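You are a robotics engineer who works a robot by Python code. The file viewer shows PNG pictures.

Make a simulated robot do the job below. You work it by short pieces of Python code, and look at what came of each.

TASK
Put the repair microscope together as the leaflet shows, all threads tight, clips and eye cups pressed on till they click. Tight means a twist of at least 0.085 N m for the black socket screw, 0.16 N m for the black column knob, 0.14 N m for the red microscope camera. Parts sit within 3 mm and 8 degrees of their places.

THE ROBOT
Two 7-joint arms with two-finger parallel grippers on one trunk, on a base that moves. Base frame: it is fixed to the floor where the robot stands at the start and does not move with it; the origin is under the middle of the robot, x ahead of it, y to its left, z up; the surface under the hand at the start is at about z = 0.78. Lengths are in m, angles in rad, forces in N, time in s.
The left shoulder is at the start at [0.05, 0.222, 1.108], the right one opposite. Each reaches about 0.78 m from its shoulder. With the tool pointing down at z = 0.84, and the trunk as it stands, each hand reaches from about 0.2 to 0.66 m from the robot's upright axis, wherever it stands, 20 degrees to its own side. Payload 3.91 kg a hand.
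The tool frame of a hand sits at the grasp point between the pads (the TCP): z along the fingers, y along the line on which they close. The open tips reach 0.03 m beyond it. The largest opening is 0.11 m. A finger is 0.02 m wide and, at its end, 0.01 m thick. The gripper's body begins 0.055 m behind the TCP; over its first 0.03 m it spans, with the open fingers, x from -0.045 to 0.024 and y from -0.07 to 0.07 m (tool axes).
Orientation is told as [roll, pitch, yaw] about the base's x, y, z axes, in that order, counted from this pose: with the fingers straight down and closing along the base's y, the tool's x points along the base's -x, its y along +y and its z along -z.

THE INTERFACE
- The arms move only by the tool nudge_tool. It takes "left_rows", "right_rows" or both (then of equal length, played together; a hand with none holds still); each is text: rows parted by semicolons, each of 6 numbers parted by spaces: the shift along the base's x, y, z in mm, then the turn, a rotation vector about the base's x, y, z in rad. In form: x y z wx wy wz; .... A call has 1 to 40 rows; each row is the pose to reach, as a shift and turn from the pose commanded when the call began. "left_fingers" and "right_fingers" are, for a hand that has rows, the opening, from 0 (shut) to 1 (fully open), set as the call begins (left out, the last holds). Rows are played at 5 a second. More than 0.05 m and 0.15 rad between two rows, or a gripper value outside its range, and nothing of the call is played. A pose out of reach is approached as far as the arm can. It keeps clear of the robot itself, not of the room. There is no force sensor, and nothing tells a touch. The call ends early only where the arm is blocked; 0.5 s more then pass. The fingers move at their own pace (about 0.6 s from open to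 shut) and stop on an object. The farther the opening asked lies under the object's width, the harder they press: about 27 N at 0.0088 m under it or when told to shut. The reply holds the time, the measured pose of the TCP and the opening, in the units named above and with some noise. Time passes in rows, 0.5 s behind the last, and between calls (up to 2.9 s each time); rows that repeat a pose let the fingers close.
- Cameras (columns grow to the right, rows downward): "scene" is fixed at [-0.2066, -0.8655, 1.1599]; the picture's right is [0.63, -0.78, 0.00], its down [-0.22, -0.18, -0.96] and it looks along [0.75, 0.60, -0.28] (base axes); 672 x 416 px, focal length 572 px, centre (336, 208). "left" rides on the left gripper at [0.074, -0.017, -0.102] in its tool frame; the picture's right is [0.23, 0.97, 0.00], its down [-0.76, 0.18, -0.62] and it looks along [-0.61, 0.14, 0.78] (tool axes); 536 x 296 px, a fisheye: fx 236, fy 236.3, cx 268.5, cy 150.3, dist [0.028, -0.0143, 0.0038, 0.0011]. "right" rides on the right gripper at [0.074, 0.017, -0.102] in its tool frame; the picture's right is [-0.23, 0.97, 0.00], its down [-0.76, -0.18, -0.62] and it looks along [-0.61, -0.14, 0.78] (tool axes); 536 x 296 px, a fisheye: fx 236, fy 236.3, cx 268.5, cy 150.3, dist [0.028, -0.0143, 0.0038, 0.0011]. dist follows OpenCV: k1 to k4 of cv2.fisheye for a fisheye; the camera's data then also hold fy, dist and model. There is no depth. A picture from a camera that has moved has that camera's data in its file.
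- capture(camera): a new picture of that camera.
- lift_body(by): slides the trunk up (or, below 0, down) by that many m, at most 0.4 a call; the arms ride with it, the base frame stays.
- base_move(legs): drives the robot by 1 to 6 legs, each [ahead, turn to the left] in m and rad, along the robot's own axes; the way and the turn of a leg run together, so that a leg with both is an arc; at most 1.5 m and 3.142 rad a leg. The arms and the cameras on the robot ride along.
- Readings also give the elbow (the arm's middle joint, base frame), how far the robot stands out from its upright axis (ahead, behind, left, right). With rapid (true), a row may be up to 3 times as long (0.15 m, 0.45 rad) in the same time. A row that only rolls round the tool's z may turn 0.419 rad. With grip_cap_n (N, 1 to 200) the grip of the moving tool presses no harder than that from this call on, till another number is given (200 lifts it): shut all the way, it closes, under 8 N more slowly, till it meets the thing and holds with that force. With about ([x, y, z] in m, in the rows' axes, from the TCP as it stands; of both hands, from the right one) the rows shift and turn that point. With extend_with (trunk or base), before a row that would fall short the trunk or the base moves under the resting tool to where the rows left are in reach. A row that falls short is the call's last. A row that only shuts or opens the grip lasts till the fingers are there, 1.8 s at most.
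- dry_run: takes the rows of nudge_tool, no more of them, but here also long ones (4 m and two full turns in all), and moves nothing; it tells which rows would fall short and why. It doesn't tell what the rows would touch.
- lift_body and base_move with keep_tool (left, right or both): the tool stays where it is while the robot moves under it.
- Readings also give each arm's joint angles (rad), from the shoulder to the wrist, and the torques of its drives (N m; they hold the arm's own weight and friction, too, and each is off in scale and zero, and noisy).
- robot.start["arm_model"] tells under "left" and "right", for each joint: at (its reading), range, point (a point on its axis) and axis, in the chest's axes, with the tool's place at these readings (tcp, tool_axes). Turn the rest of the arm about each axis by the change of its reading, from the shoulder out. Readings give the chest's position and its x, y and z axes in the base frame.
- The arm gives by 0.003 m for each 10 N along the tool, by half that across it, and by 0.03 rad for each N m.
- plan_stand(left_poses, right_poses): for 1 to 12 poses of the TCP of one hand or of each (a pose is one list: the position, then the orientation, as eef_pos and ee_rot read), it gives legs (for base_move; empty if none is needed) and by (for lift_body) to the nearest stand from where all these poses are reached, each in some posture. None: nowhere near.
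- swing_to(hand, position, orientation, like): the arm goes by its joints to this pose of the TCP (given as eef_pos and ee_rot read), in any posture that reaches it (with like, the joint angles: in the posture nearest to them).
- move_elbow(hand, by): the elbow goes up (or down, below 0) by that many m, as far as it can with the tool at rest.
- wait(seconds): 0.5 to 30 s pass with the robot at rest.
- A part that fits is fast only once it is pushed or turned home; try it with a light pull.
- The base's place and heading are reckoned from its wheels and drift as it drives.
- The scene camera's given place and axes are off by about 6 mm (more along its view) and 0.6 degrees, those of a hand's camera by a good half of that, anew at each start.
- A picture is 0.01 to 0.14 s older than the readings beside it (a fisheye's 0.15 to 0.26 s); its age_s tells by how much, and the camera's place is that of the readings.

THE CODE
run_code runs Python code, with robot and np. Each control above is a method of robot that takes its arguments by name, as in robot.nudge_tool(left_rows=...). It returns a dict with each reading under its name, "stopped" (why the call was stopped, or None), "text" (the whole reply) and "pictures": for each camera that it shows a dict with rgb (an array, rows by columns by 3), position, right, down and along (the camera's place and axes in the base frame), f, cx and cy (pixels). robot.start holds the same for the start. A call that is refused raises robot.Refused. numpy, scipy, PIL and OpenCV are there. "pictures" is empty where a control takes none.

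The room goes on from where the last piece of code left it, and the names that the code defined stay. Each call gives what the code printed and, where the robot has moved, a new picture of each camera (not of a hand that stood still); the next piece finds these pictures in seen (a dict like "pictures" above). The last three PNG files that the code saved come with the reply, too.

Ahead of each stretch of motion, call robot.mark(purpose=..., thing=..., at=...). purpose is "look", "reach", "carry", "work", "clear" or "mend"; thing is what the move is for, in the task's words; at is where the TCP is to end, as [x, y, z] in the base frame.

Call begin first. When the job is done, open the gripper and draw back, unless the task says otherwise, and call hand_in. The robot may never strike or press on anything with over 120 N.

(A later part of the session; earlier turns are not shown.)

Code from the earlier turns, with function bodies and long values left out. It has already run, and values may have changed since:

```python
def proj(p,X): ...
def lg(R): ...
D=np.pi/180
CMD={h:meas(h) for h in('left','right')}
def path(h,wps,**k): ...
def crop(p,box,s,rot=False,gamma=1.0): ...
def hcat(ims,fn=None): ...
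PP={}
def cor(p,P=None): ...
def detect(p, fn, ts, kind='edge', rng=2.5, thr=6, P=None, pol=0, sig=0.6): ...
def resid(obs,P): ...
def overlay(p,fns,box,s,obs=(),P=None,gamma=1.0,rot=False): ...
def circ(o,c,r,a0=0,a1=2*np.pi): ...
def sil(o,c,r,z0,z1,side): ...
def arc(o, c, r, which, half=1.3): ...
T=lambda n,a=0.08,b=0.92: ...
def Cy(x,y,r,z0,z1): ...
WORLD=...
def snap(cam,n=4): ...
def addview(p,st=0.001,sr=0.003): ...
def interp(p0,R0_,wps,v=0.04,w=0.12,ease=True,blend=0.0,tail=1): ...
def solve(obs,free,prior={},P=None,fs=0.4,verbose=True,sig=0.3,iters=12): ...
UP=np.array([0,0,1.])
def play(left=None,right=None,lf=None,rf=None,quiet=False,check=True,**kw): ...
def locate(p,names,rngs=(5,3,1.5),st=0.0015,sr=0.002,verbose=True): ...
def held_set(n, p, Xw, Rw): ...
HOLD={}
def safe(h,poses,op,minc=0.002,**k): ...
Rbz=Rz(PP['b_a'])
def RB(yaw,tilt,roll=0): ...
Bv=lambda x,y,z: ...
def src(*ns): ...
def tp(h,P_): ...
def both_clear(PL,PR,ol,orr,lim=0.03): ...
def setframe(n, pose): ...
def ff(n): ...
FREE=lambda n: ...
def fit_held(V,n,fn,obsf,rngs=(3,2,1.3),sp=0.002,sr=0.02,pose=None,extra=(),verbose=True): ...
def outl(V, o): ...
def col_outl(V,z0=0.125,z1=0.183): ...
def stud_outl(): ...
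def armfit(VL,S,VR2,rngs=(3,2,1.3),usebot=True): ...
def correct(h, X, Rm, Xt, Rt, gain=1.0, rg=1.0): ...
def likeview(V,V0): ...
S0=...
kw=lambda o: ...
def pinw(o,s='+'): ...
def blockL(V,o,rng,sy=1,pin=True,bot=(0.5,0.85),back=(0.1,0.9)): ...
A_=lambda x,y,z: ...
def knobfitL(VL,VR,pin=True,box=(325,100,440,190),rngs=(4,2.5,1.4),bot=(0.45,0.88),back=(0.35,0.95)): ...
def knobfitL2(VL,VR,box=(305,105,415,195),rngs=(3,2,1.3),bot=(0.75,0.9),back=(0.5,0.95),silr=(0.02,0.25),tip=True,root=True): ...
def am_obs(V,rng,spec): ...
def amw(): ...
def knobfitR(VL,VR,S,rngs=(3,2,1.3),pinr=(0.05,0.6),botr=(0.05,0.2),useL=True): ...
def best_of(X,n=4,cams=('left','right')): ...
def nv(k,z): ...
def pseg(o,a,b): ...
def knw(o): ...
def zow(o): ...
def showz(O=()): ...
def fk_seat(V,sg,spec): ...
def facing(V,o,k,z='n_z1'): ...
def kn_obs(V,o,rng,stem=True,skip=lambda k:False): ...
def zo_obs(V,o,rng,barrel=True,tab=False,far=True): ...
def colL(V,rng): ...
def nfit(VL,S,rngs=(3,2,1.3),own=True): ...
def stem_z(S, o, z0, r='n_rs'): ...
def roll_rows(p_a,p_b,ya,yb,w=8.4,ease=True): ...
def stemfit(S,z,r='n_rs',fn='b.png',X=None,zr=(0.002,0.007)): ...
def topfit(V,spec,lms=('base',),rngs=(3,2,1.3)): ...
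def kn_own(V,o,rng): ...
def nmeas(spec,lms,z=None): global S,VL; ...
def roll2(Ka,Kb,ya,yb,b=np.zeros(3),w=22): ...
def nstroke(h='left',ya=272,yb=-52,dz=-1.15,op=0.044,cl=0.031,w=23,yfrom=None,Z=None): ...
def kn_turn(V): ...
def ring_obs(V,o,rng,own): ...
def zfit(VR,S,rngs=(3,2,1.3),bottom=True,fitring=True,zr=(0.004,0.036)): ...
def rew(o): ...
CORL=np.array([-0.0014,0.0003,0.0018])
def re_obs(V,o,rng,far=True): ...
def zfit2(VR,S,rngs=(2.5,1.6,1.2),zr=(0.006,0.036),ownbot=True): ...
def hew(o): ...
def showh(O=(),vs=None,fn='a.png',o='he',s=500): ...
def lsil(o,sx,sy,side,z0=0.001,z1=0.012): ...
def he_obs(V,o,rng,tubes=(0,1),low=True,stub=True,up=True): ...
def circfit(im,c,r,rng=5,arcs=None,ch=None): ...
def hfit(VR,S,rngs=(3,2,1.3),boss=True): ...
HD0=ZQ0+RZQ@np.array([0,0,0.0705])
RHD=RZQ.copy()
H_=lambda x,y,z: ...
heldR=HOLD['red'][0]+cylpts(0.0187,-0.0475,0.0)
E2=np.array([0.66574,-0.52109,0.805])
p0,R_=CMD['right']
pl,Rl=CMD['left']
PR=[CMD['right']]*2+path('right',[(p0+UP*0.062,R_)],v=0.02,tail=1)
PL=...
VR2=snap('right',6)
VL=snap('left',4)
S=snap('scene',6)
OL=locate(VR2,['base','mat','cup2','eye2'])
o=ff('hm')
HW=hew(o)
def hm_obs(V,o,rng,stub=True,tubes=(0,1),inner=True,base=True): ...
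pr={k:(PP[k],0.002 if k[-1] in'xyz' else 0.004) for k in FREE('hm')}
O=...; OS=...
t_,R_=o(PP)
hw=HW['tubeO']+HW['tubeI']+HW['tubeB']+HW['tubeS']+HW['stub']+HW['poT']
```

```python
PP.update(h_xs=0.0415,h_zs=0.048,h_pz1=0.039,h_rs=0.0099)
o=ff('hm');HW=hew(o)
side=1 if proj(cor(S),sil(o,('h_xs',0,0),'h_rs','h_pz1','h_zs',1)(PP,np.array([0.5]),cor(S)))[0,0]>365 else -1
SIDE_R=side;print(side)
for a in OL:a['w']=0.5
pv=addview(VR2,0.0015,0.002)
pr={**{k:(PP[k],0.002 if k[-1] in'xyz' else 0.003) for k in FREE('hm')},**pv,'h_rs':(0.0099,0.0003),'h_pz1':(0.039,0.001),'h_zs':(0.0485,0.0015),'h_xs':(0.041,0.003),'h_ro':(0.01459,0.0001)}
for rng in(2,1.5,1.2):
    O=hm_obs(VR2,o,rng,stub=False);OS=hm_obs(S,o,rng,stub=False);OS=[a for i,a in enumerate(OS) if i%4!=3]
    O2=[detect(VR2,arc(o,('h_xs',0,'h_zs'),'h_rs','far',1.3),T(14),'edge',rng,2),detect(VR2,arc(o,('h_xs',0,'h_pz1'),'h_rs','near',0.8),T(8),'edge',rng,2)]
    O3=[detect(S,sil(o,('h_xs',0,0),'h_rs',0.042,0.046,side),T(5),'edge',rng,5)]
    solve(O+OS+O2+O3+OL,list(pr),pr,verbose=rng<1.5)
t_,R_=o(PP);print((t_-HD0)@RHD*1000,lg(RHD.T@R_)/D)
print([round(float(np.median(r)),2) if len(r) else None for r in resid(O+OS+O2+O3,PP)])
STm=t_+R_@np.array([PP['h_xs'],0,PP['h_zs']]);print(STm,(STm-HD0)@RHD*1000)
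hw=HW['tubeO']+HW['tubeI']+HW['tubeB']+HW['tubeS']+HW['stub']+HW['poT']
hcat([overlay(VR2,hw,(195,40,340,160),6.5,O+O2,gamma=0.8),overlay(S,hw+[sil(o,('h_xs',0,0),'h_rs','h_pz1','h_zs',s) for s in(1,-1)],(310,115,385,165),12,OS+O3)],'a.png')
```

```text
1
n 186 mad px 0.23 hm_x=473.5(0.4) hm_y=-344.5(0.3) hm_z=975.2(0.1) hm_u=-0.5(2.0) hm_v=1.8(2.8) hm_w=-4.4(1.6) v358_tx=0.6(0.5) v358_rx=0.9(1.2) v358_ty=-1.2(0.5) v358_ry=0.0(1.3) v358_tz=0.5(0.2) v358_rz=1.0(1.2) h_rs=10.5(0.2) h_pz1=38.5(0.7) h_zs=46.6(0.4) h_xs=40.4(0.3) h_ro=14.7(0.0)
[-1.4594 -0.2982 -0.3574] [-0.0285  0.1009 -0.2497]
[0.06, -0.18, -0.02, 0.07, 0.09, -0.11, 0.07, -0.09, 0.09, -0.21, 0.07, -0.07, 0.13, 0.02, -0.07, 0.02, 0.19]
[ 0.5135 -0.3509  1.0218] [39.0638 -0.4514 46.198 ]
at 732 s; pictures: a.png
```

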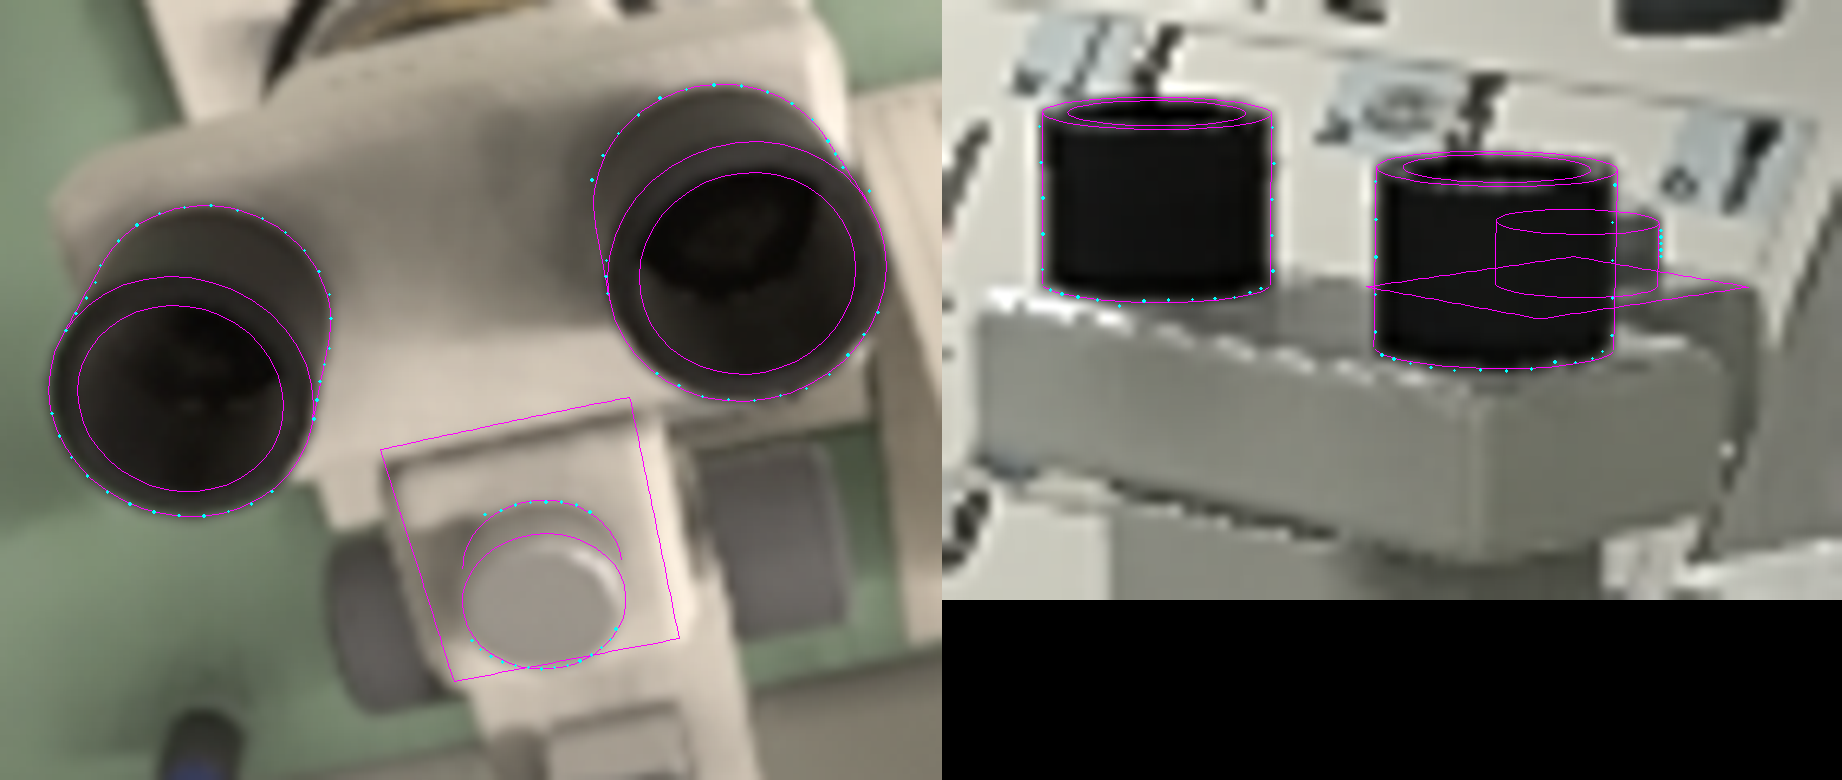

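```python
HM0,RHM=ff('hm')(PP)
tl=20;RE=RB(0,tl);GE=E2+Bv(3,0,0)-RE[:,2]*0.0295;p0,R_=CMD['right'];pl,Rl=CMD['left']
PR=interp(p0,R_,[(p0+Bv(10,-130,5),RB(0,tl*0.35)),(GE-RE[:,2]*0.11,RE),(GE-RE[:,2]*0.045,RE)],v=0.035,blend=0.04,tail=1)
YA=265;bR=HOLD['red'][0]+CORL
KH=STm+UP*0.018-RB(YA,0)@bR
PL=interp(pl,Rl,[(np.array([0.44,-0.215,1.04]),RB(110,0)),(np.array([0.50,-0.26,1.105]),RB(185,0)),(KH+UP*0.008,RB(255,0)),(KH,RB(YA,0))],v=0.03,w=0.24,blend=0.03,tail=2)
print(len(PL),len(PR))
safe('left',PL,0.037,held=heldR,lim=0.04,other=False);safe('right',PR,0.055,lim=0.03,other=False);both_clear(PL,PR,0.037,0.11)
```

```text
20 15
left 20 rows; near: held-headM 13.7@13, body-headM 28.6@0, finger-headM 29.0@8 | ik err 0.0000 margin 0.23 q_end [ 2.16 -0.05 -1.97  1.49 -0.91  1.27  2.75]
right 15 rows; near: finger-headM 18.8@0, finger-eye2 27.5@13 | ik err 0.0000 margin 0.30 q_end [ 1.21  0.77 -1.53  1.55  1.02 -1.14  0.94]
two arms: hands 44@0, Lhand-Rarm 102@15, Rhand-Larm 50@0, arms 123@0
at 732 s; pictures: none, as the robot has not moved
```

```python
robot.mark(purpose='carry',thing='red microscope camera',at=list(map(float,KH)))
play(left=PL,right=PR,rf=0.055/0.11,rapid=True,check=False)
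VL=snap('left',6);VR2=snap('right',6);S=snap('scene',6);likeview(S,S0)
hcat([crop(VL,(170,20,370,200),5,gamma=0.8),crop(S,(300,70,420,190),7)],'a.png')
```

```text
left pos [ 0.5129 -0.3475  1.0962] rpy(deg) [   0.4   -0.1 -103.1] open 0.0366 err mm [-0.7  3.   2.3] deg [-0.15 -0.38  0.32] q [ 1.88  0.03 -1.64  1.5  -1.26  1.53  2.91]
right pos [ 0.6426 -0.518   0.8737] rpy(deg) [  0.  -19.9  -8.4] open 0.0548 err mm [-0.9 -0.2 -1.3] deg [0.01 0.06 0.09] q [ 1.24  0.77 -1.58  1.55  1.04 -1.12  0.94]
v361 left exact [ 0.5128 -0.3471  1.0952] rpy [   0.34   -0.13 -103.11] err mm [-0.74  3.41  1.3 ] deg [-0.21 -0.3   0.35] open 0.0366
v362 right exact [ 0.6424 -0.5182  0.8723] rpy [ -0.05 -19.86  -8.2 ] err mm [-1.09 -0.45 -2.74] deg [-0.03  0.15  0.23] open 0.0548
at 737 s; pictures: scene, right, left, a.png
```

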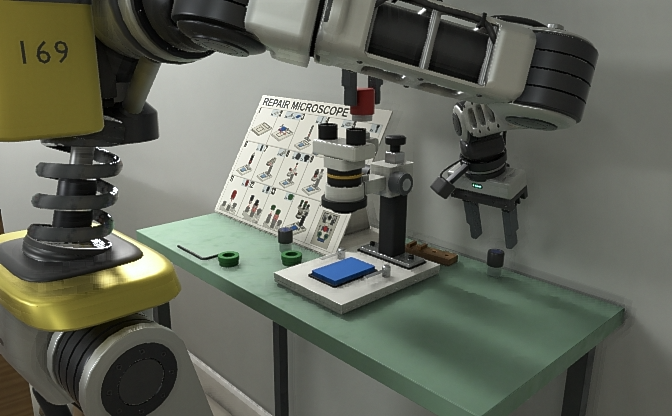

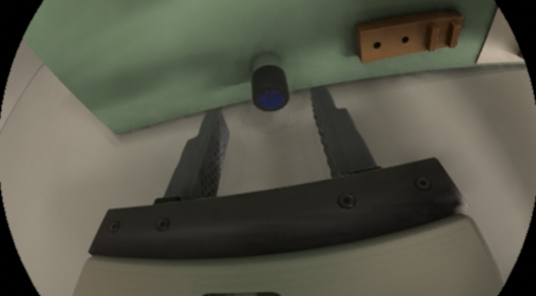

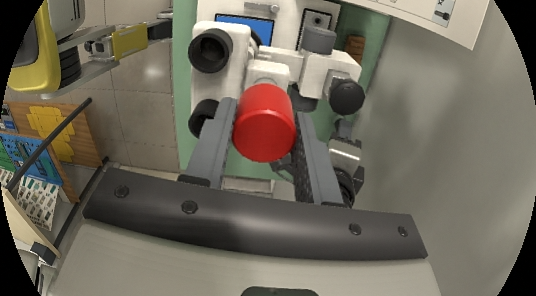

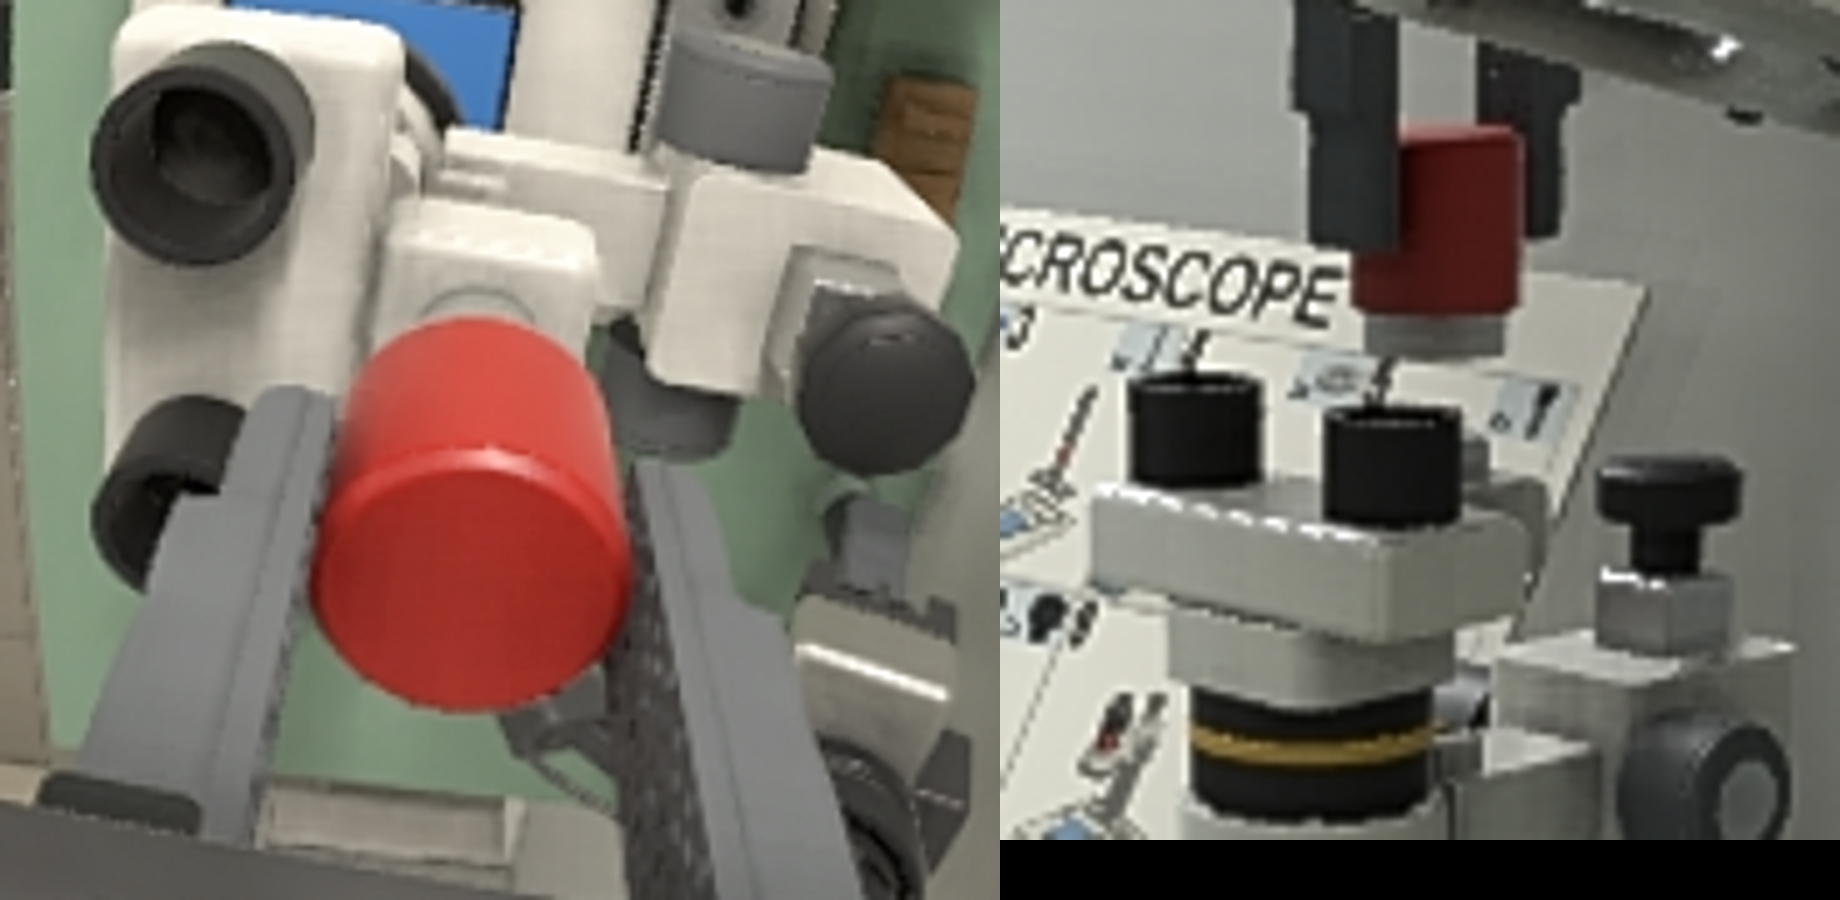

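```python
VLr2=VL;VRe1=VR2;Sr2=S
o=ff('hm');HW=hew(o)
OL=locate(VL,['base','mat'],verbose=False)
for a in OL:a['w']=0.3
pv=addview(VL,0.003,0.003)
for rng in(5,3,2,1.3):
    O1=hm_obs(VL,o,rng,stub=False,tubes=(1,))+[detect(VL,arc(o,('-h_xt','-h_yt','h_z1'),'h_ro','near',0.5),T(6),'edge',rng,5),detect(VL,circ(o,('-h_xt','h_yt','h_zt'),'h_ri'),T(16),'edge',min(rng,1.3),3)]
    solve(O1+OL,list(pv),pv,verbose=rng<1.5)
print([round(float(np.median(r)),2) if len(r) else None for r in resid(O1,PP)])
O=fit_held(VL,'red','rd',lambda V,o,r:re_obs(V,o,r),rngs=(3,2,1.3),sp=0.001,sr=0.004)
t_,R_=ff('rd')(PP);print((t_-STm)@Rbz*1000,lg(R_@Rbz.T)/D, R_[:,2])
hw=HW['tubeO']+HW['tubeI']+HW['tubeB']+HW['tubeS']+HW['stub']+HW['poT']
RW=rew(ff('rd'))
hcat([overlay(VL,hw+sum(RW.values(),[]),(180,20,310,170),7,O+O1,gamma=1.3),overlay(S,hw+sum(RW.values(),[])+[sil(o,('h_xs',0,0),'h_rs','h_pz1','h_zs',s) for s in(1,-1)],(335,80,390,150),14)],'a.png')
```

```text
n 104 mad px 0.29 v361_tx=-0.1(0.3) v361_rx=-2.3(1.8) v361_ty=-3.1(0.4) v361_ry=1.4(1.2) v361_tz=-3.3(0.4) v361_rz=-1.2(2.6)
[0.03, -0.14, 0.18, 0.12, 0.59, 0.55]
n 35 mad px 0.24 rd_x=512.5(0.1) rd_y=-349.9(0.2) rd_z=1039.4(0.2) rd_u=0.1(2.9) rd_v=-2.0(2.4) rd_w=0.0(4.0)
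red in tool mm [ 0.73 -0.41 52.61]
[-1.1611  0.8876 17.6389] [  -0.7003   -0.8039 -114.7464] [0.0023 0.0155 0.9999]
at 737 s; pictures: a.png
```

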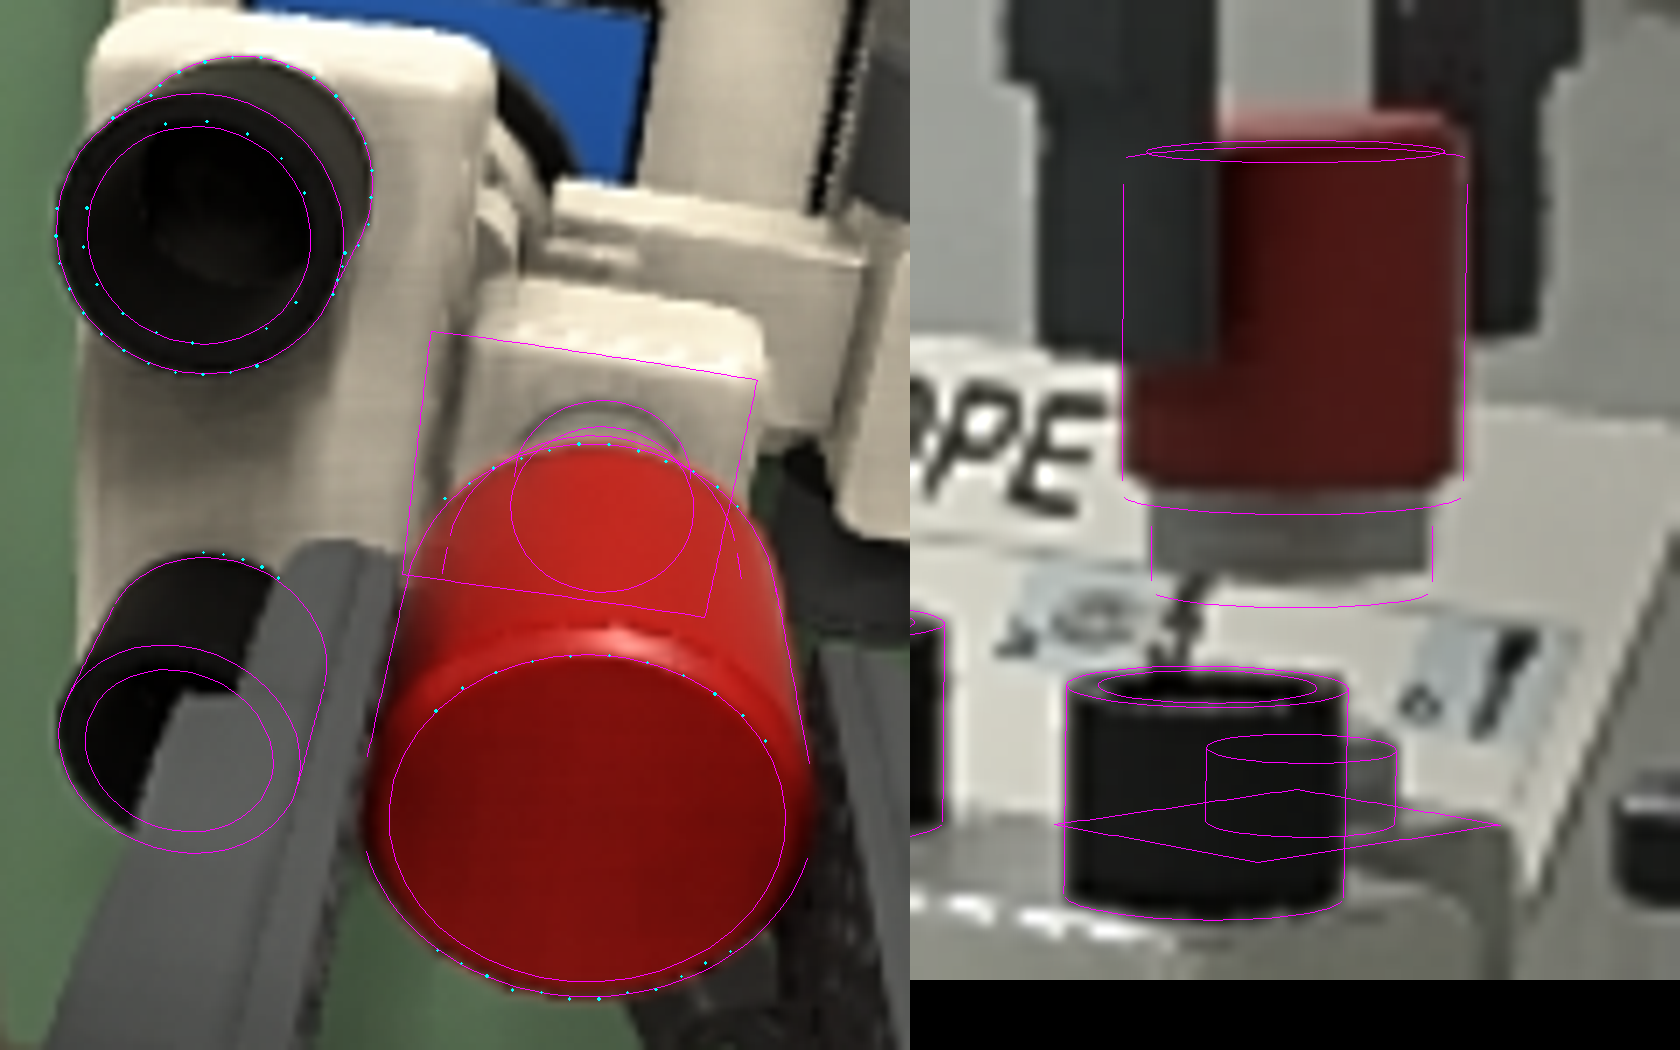

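```python
PP.update(b_l=0.,st_x=0.,st_y=0.,d_bs=0.)
def red_scene(S,o,rng,lo=0.012,hi=0.02,col=True):
    O=[detect(S,sil(o,(0,0,0),'d_r+d_bs',lo,hi,s),T(5),'edge',rng,3) for s in(1,-1)]+[detect(S,arc(o,(0,0,'d_z0'),'d_r','near',0.7),T(8),'edge',rng,3,pol=(-0.8,0.45,0.45)),detect(S,arc(o,(0,0,'d_z0'),'d_r','near',0.7),T(8),'edge',rng,3,pol=(0.8,-0.45,-0.45))]
    if col:O+=[detect(S,sil(o,(0,0,0),'d_rc+d_bs',0.002,0.007,s),T(4),'edge',rng,3) for s in(1,-1)]+[detect(S,arc(o,(0,0,0),'d_rc','near',0.9),T(8),'edge',rng,3)]
    return O
def rfit(VL,S,stub=True,col=True,dz0=0.002):
    o=ff('hm');od=ff('rd');pv=addview(VL,0.003,0.003)
    OL=locate(VL,['base','mat'],verbose=False)
    for a in OL:a['w']=0.3
    mk=lambda rng:[detect(VL,arc(o,('-h_xt','h_yt','h_z1'),'h_ro+b_l','near',1.3),T(12),'edge',rng,3),detect(VL,arc(o,('-h_xt','h_yt','h_zt'),'h_ro+b_l','far',1.6),T(16),'edge',rng,5),detect(VL,arc(o,('-h_xt','-h_yt','h_z1'),'h_ro+b_l','near',0.5),T(6),'edge',rng,5)]
    for rng in(5,3,1.5):O1=mk(rng);solve(O1+OL,list(pv),pv,verbose=False)
    fit_held(VL,'red','rd',lambda V,o,r:re_obs(V,o,r),rngs=(3,2,1.3),sp=0.001,sr=0.004,verbose=False)
    O=re_obs(VL,od,1.3);O1=mk(1.3);PP['rd_z']+=dz0
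    pr={**pv,**{k:(PP[k],0.004 if k[-1] in'xyz' else 0.004) for k in FREE('rd')},'b_l':(0,0.0003),'d_bs':(0,0.0005)}
    for rng in(2,1.5,1.2):
        OS=red_scene(S,od,rng,col=col);solve(O+O1+OL+OS,list(pr),pr,verbose=('b_l','d_bs',VL['name']+'_t') if rng<1.3 else False)
    O2=[]
    if stub:
        os_=lambda P:(STm+Rbz@np.array([P['st_x'],P['st_y'],0]),Rbz);PP.update(st_x=0.,st_y=0.)
        for rng in(2,1.3):O2=[detect(VL,arc(os_,(0,0,'h_pz1-h_zs'),'h_rs','near',0.85),T(14),'dark',rng,1)];solve(O2,['st_x','st_y'],verbose=rng<1.5)
    t_,R_=od(PP);held_set('red',VL,t_,R_);dd=(t_-STm)@Rbz*1000;print('red-stub',np.round(dd,2),'axis',np.round(R_[:,2]@Rbz/D,2),'in tool',np.round(HOLD['red'][0]*1000,2))
    print([round(float(np.median(r)),2) if len(r) else None for r in resid(O+O1+OS+O2,PP)])
    HW=hew(o);hw=HW['tubeO']+HW['tubeB']+HW['stub'];RW=rew(od)
    hcat([overlay(VL,hw+sum(RW.values(),[]),(180,20,310,170),7,O+O1+O2,gamma=1.3),overlay(S,hw+sum(RW.values(),[]),(335,80,390,150),14,OS)],'a.png');return dd,t_,R_
dd,t_,R_=rfit(VL,S,dz0=0.003)
```

```text
red in tool mm [ 0.69 -0.43 52.6 ]
n 154 mad px 0.17 v361_tx=0.8(0.2) v361_ty=-2.3(0.3) v361_tz=-1.4(0.2) b_l=0.2(0.0) d_bs=-0.1(0.1)
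n 14 mad px 0.12 st_x=-0.1(0.2) st_y=-0.7(0.1)
red-stub [-0.76  1.72 19.93] axis [ 0.12  1.04 57.29] in tool [ 0.83 -0.44 52.32]
[0.0, -0.17, -0.01, 0.05, -0.01, -0.04, -0.07, 0.14, None, -0.02, 0.05, -0.14, 0.05, -0.0]
at 737 s; pictures: a.png
```

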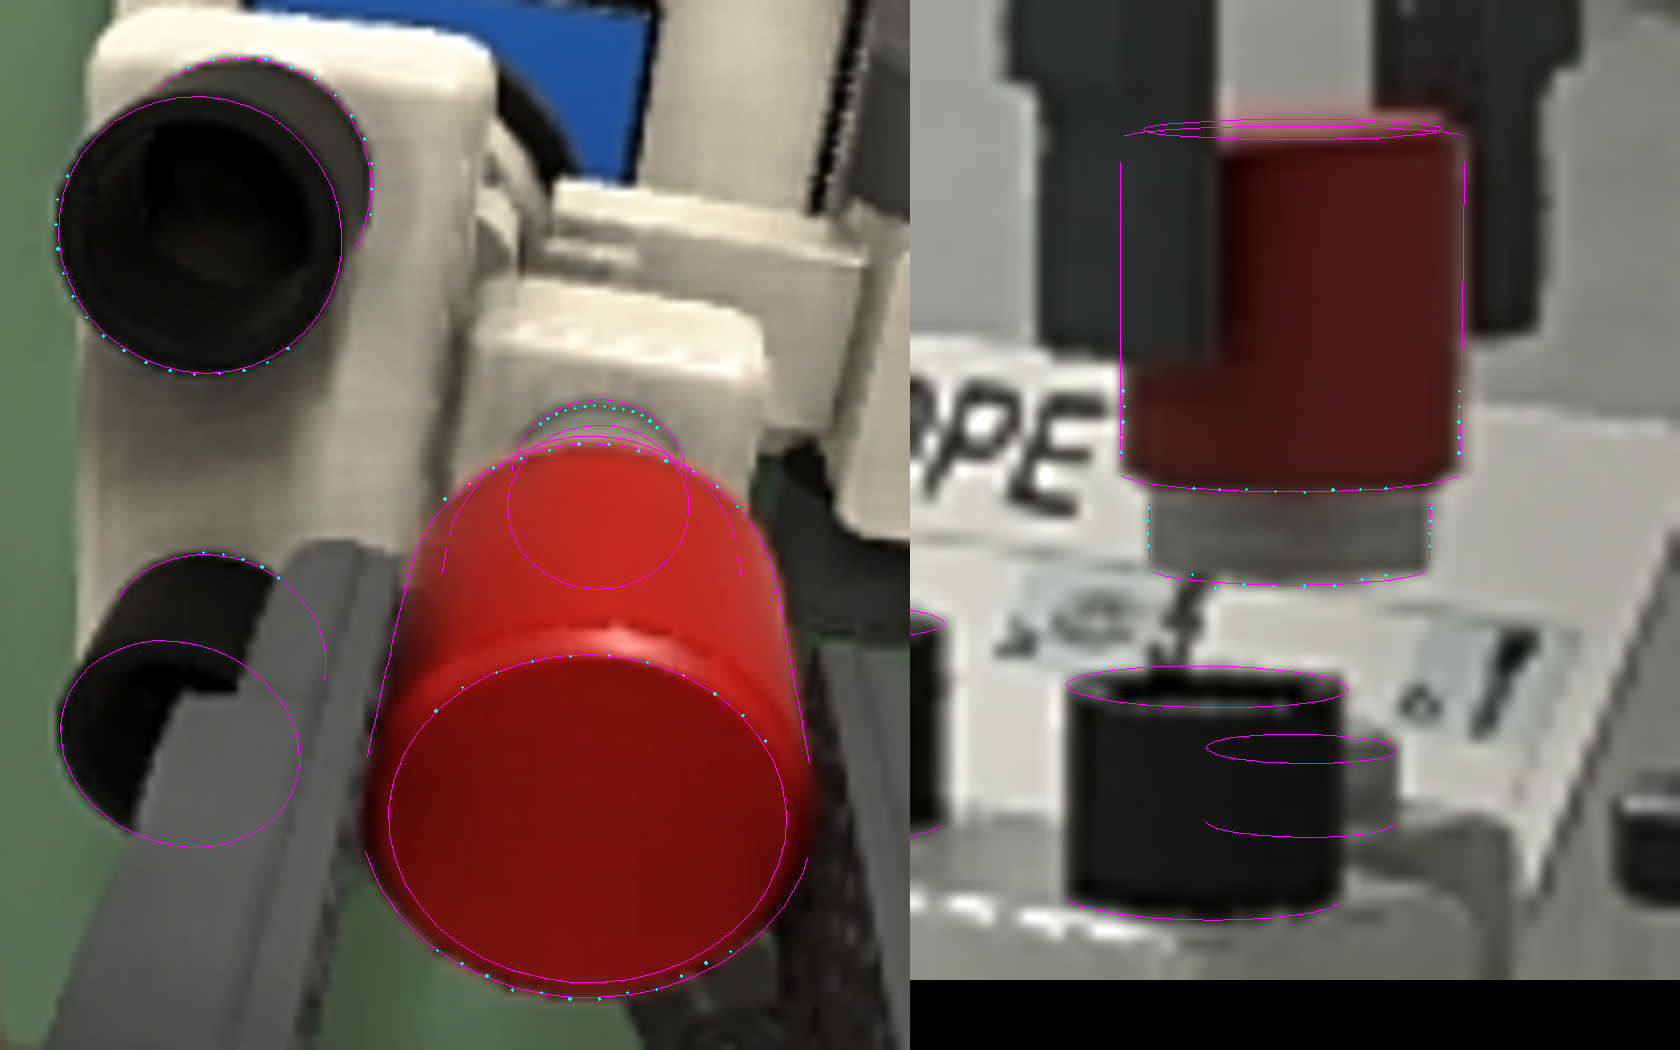

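```python
PP.update(y_r=0.013,y_rb=0.011,y_z0=0.019,y_z1=0.043,y_rl=0.0087,y_zl=0.043,y_zs=0.041)
def eyw(o): return dict(side=[sil(o,(0,0,0),'y_r','y_z0+0.002','y_z1-0.003',s) for s in(1,-1)],bot=[arc(o,(0,0,'y_z0'),'y_r','near',1.45)],far=[arc(o,(0,0,'y_zs'),'y_r','far',1.45)],lens=[circ(o,(0,0,'y_zl'),'y_rl')],bar=[sil(o,(0,0,0),'y_rb',0.001,'y_z0-0.004',s) for s in(1,-1)],foot=[arc(o,(0,0,0),'y_rb','near',1.45)])
setframe('ey',(np.array([0.66574,-0.52109,0.78]),Rbz));oe=ff('ey');EW=eyw(oe)
print(locate(VRe1,['holder'])  and '')
hcat([overlay(VRe1,sum(EW.values(),[]),(235,35,305,125),11,gamma=0.6),overlay(S,sum(EW.values(),[]),(478,240,514,285),20,gamma=0.7)],'a.png')
```

```text
n 24 mad px 0.29 v362_tx=-0.0(0.5) v362_rx=0.8(1.8) v362_ty=1.7(0.4) v362_ry=-0.2(1.9) v362_tz=0.9(0.6) v362_rz=-0.2(1.7)
at 737 s; pictures: a.png
```

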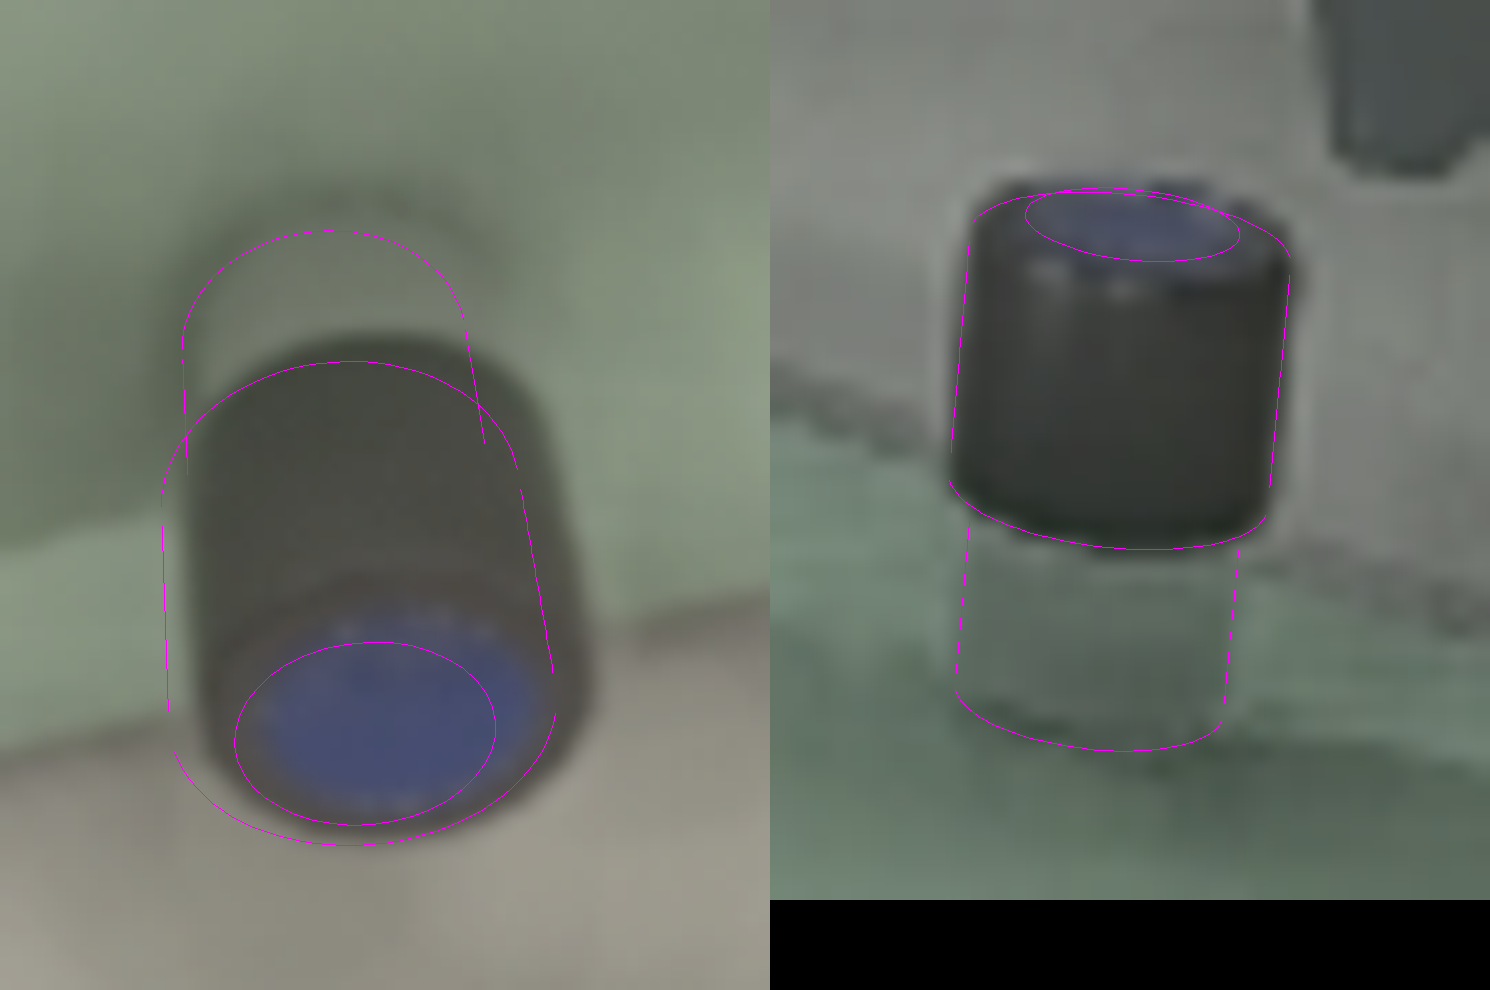

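```python
for a in('tx','ty','tz','rx','ry','rz'):PP[VRe1['name']+'_'+a]=0.
PP.update(ey_sl=0.,ey_sz=0.)
def ey_obs(V,o,rng,side=True,lens=True,far=True):
    EW=eyw(o);O=[detect(V,arc(o,(0,0,'y_z0'),'y_r','near',1.2),T(14),'edge',rng,2)]
    if far:O+=[detect(V,arc(o,(0,0,'y_zs'),'y_r','far',1.2),T(14),'edge',rng,2)]
    if side:O+=[detect(V,f,T(6),'edge',rng,2) for f in EW['side']]
    if lens:O+=[detect(V,EW['lens'][0],T(18,0.02,0.98),'edge',rng,0.7,pol=(-0.5,-0.3,0.8))]
    return O
d=np.array([0.66574,-0.52109,0.8])-cor(S)['position'];d[2]=0;d/=np.linalg.norm(d);rtE=np.cross(d,UP)
oes=lambda P:(oe(P)[0]+rtE*P['ey_sl']+UP*P['ey_sz'],Rbz)
pr={'ey_x':(0.6657,0.003),'ey_y':(-0.521,0.003),'ey_z':(0.78,0.0005),'ey_sl':(0,0.002),'ey_sz':(0,0.001),'y_r':(0.0135,0.001),'y_z0':(0.019,0.001),'y_zs':(0.042,0.002),'y_zl':(0.044,0.002),'y_rl':(0.009,0.001)}
for rng in(5,3,2,1.3):
    O=ey_obs(VRe1,oe,rng);OS=ey_obs(S,oes,min(rng,2),lens=False)+[detect(S,arc(oes,(0,0,0),'y_rb','near',0.8),T(8),'dark',1.5,0.3)][:0];solve(O+OS,list(pr),pr,verbose=rng<1.5)
print([round(float(np.median(r)),2) if len(r) else None for r in resid(O+OS,PP)])
PP['y_z1']=PP['y_zl']
hcat([overlay(VRe1,sum(eyw(oe).values(),[]),(235,35,305,125),11,O,gamma=0.6),overlay(S,sum(eyw(oes).values(),[]),(478,240,514,285),20,OS,gamma=0.7)],'a.png')
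```

```text
n 98 mad px 0.11 ey_x=664.2(0.5) ey_y=-520.0(0.2) ey_z=779.8(0.5) ey_sl=1.7(0.4) ey_sz=0.8(0.4) y_r=13.5(0.1) y_z0=18.7(0.6) y_zs=41.8(0.6) y_zl=42.8(0.6) y_rl=8.9(0.1)
[-0.02, -0.01, 0.32, -0.03, -0.0, 0.03, 0.09, -0.02, 0.01]
at 737 s; pictures: a.png
```

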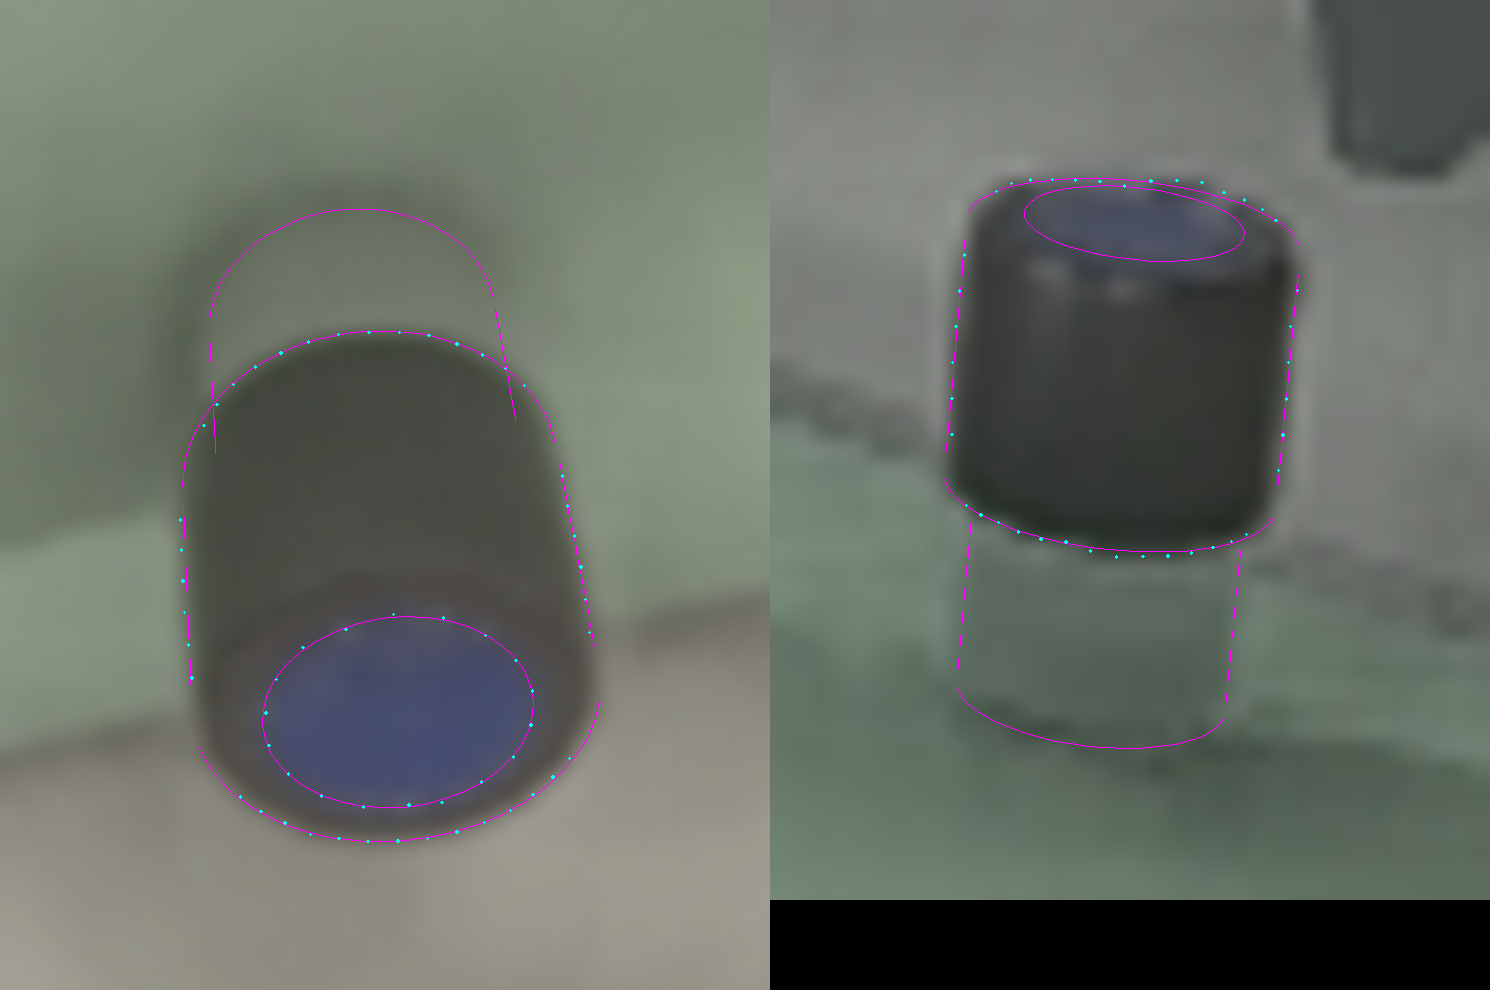

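```python
E2=oe(PP)[0].copy();WORLD['eye2']=[Cy(E2[0],E2[1],0.0135,0.78,0.823)]
GE=np.array([E2[0],E2[1],0.8055])+Bv(3,0,0)-RE[:,2]*0.0295-np.array([-0.001,-0.0003,-0.002])
PR=path('right',[(GE,RE)],v=0.012,tail=2)
pl,Rl=CMD['left'];K1=pl+Bv(0.66,-1.72,-17.4)
PL=path('left',[(K1+UP*0.004,Rl),(K1,Rl)],v=0.004,tail=3)
safe('right',tp('right',PR),0.045,lim=0.03,other=False);print(len(PL),len(PR))
robot.mark(purpose='carry',thing='red microscope camera',at=list(map(float,K1)))
play(left=PL,right=PR,rf=0.045/0.11)
VL=snap('left',6);VR2=snap('right',6);S=snap('scene',6);likeview(S,S0)
dd,t_,R_=rfit(VL,S,stub=False,col=False)
hcat([crop(VR2,(200,40,340,200),5,gamma=0.6),crop(S,(465,215,530,290),11,gamma=0.7)],'b.png')
```

```text
right 8 rows; near: finger-eye2 8.4@2, finger-table 22.6@5 | ik err 0.0000 margin 0.89 q_end [ 1.06  0.69 -1.41  1.4   0.94 -1.1   0.85]
10 8
left pos [ 0.5133 -0.3507  1.0785] rpy(deg) [   0.5   -0.2 -103.2] open 0.0366 err mm [-0.7  1.6  2. ] deg [-0.29 -0.46  0.27] q [ 1.85  0.02 -1.66  1.5  -1.29  1.5   2.92]
right pos [ 0.6584 -0.5173  0.8361] rpy(deg) [ -0.  -19.9  -8.4] open 0.0446 err mm [0.2 1.4 0.9] deg [0.02 0.12 0.09] q [ 1.18  0.69 -1.58  1.4   1.02 -1.03  0.9 ]
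v364 left exact [ 0.5136 -0.3494  1.0785] rpy [   0.3   -0.1 -103.2] err mm [-0.32  2.89  2.04] deg [-0.16 -0.27  0.25] open 0.0366
v365 right exact [ 0.6579 -0.5176  0.8337] rpy [  0.08 -19.87  -8.12] err mm [-0.31  1.1  -1.48] deg [0.09 0.12 0.36] open 0.0446
red in tool mm [ 0.76 -0.29 52.45]
n 136 mad px 0.23 v364_tx=0.8(0.2) v364_ty=-2.4(0.3) v364_tz=-2.1(0.3) b_l=0.3(0.0) d_bs=-0.0(0.1)
red-stub [ 0.53 -0.55  2.37] axis [-0.    1.01 57.29] in tool [ 0.72 -0.17 52.48]
[0.04, -0.03, -0.04, 0.01, 0.05, -0.07, 0.13, 0.13, None, -0.1]
at 739 s; pictures: scene, right, left, a.png, b.png
```

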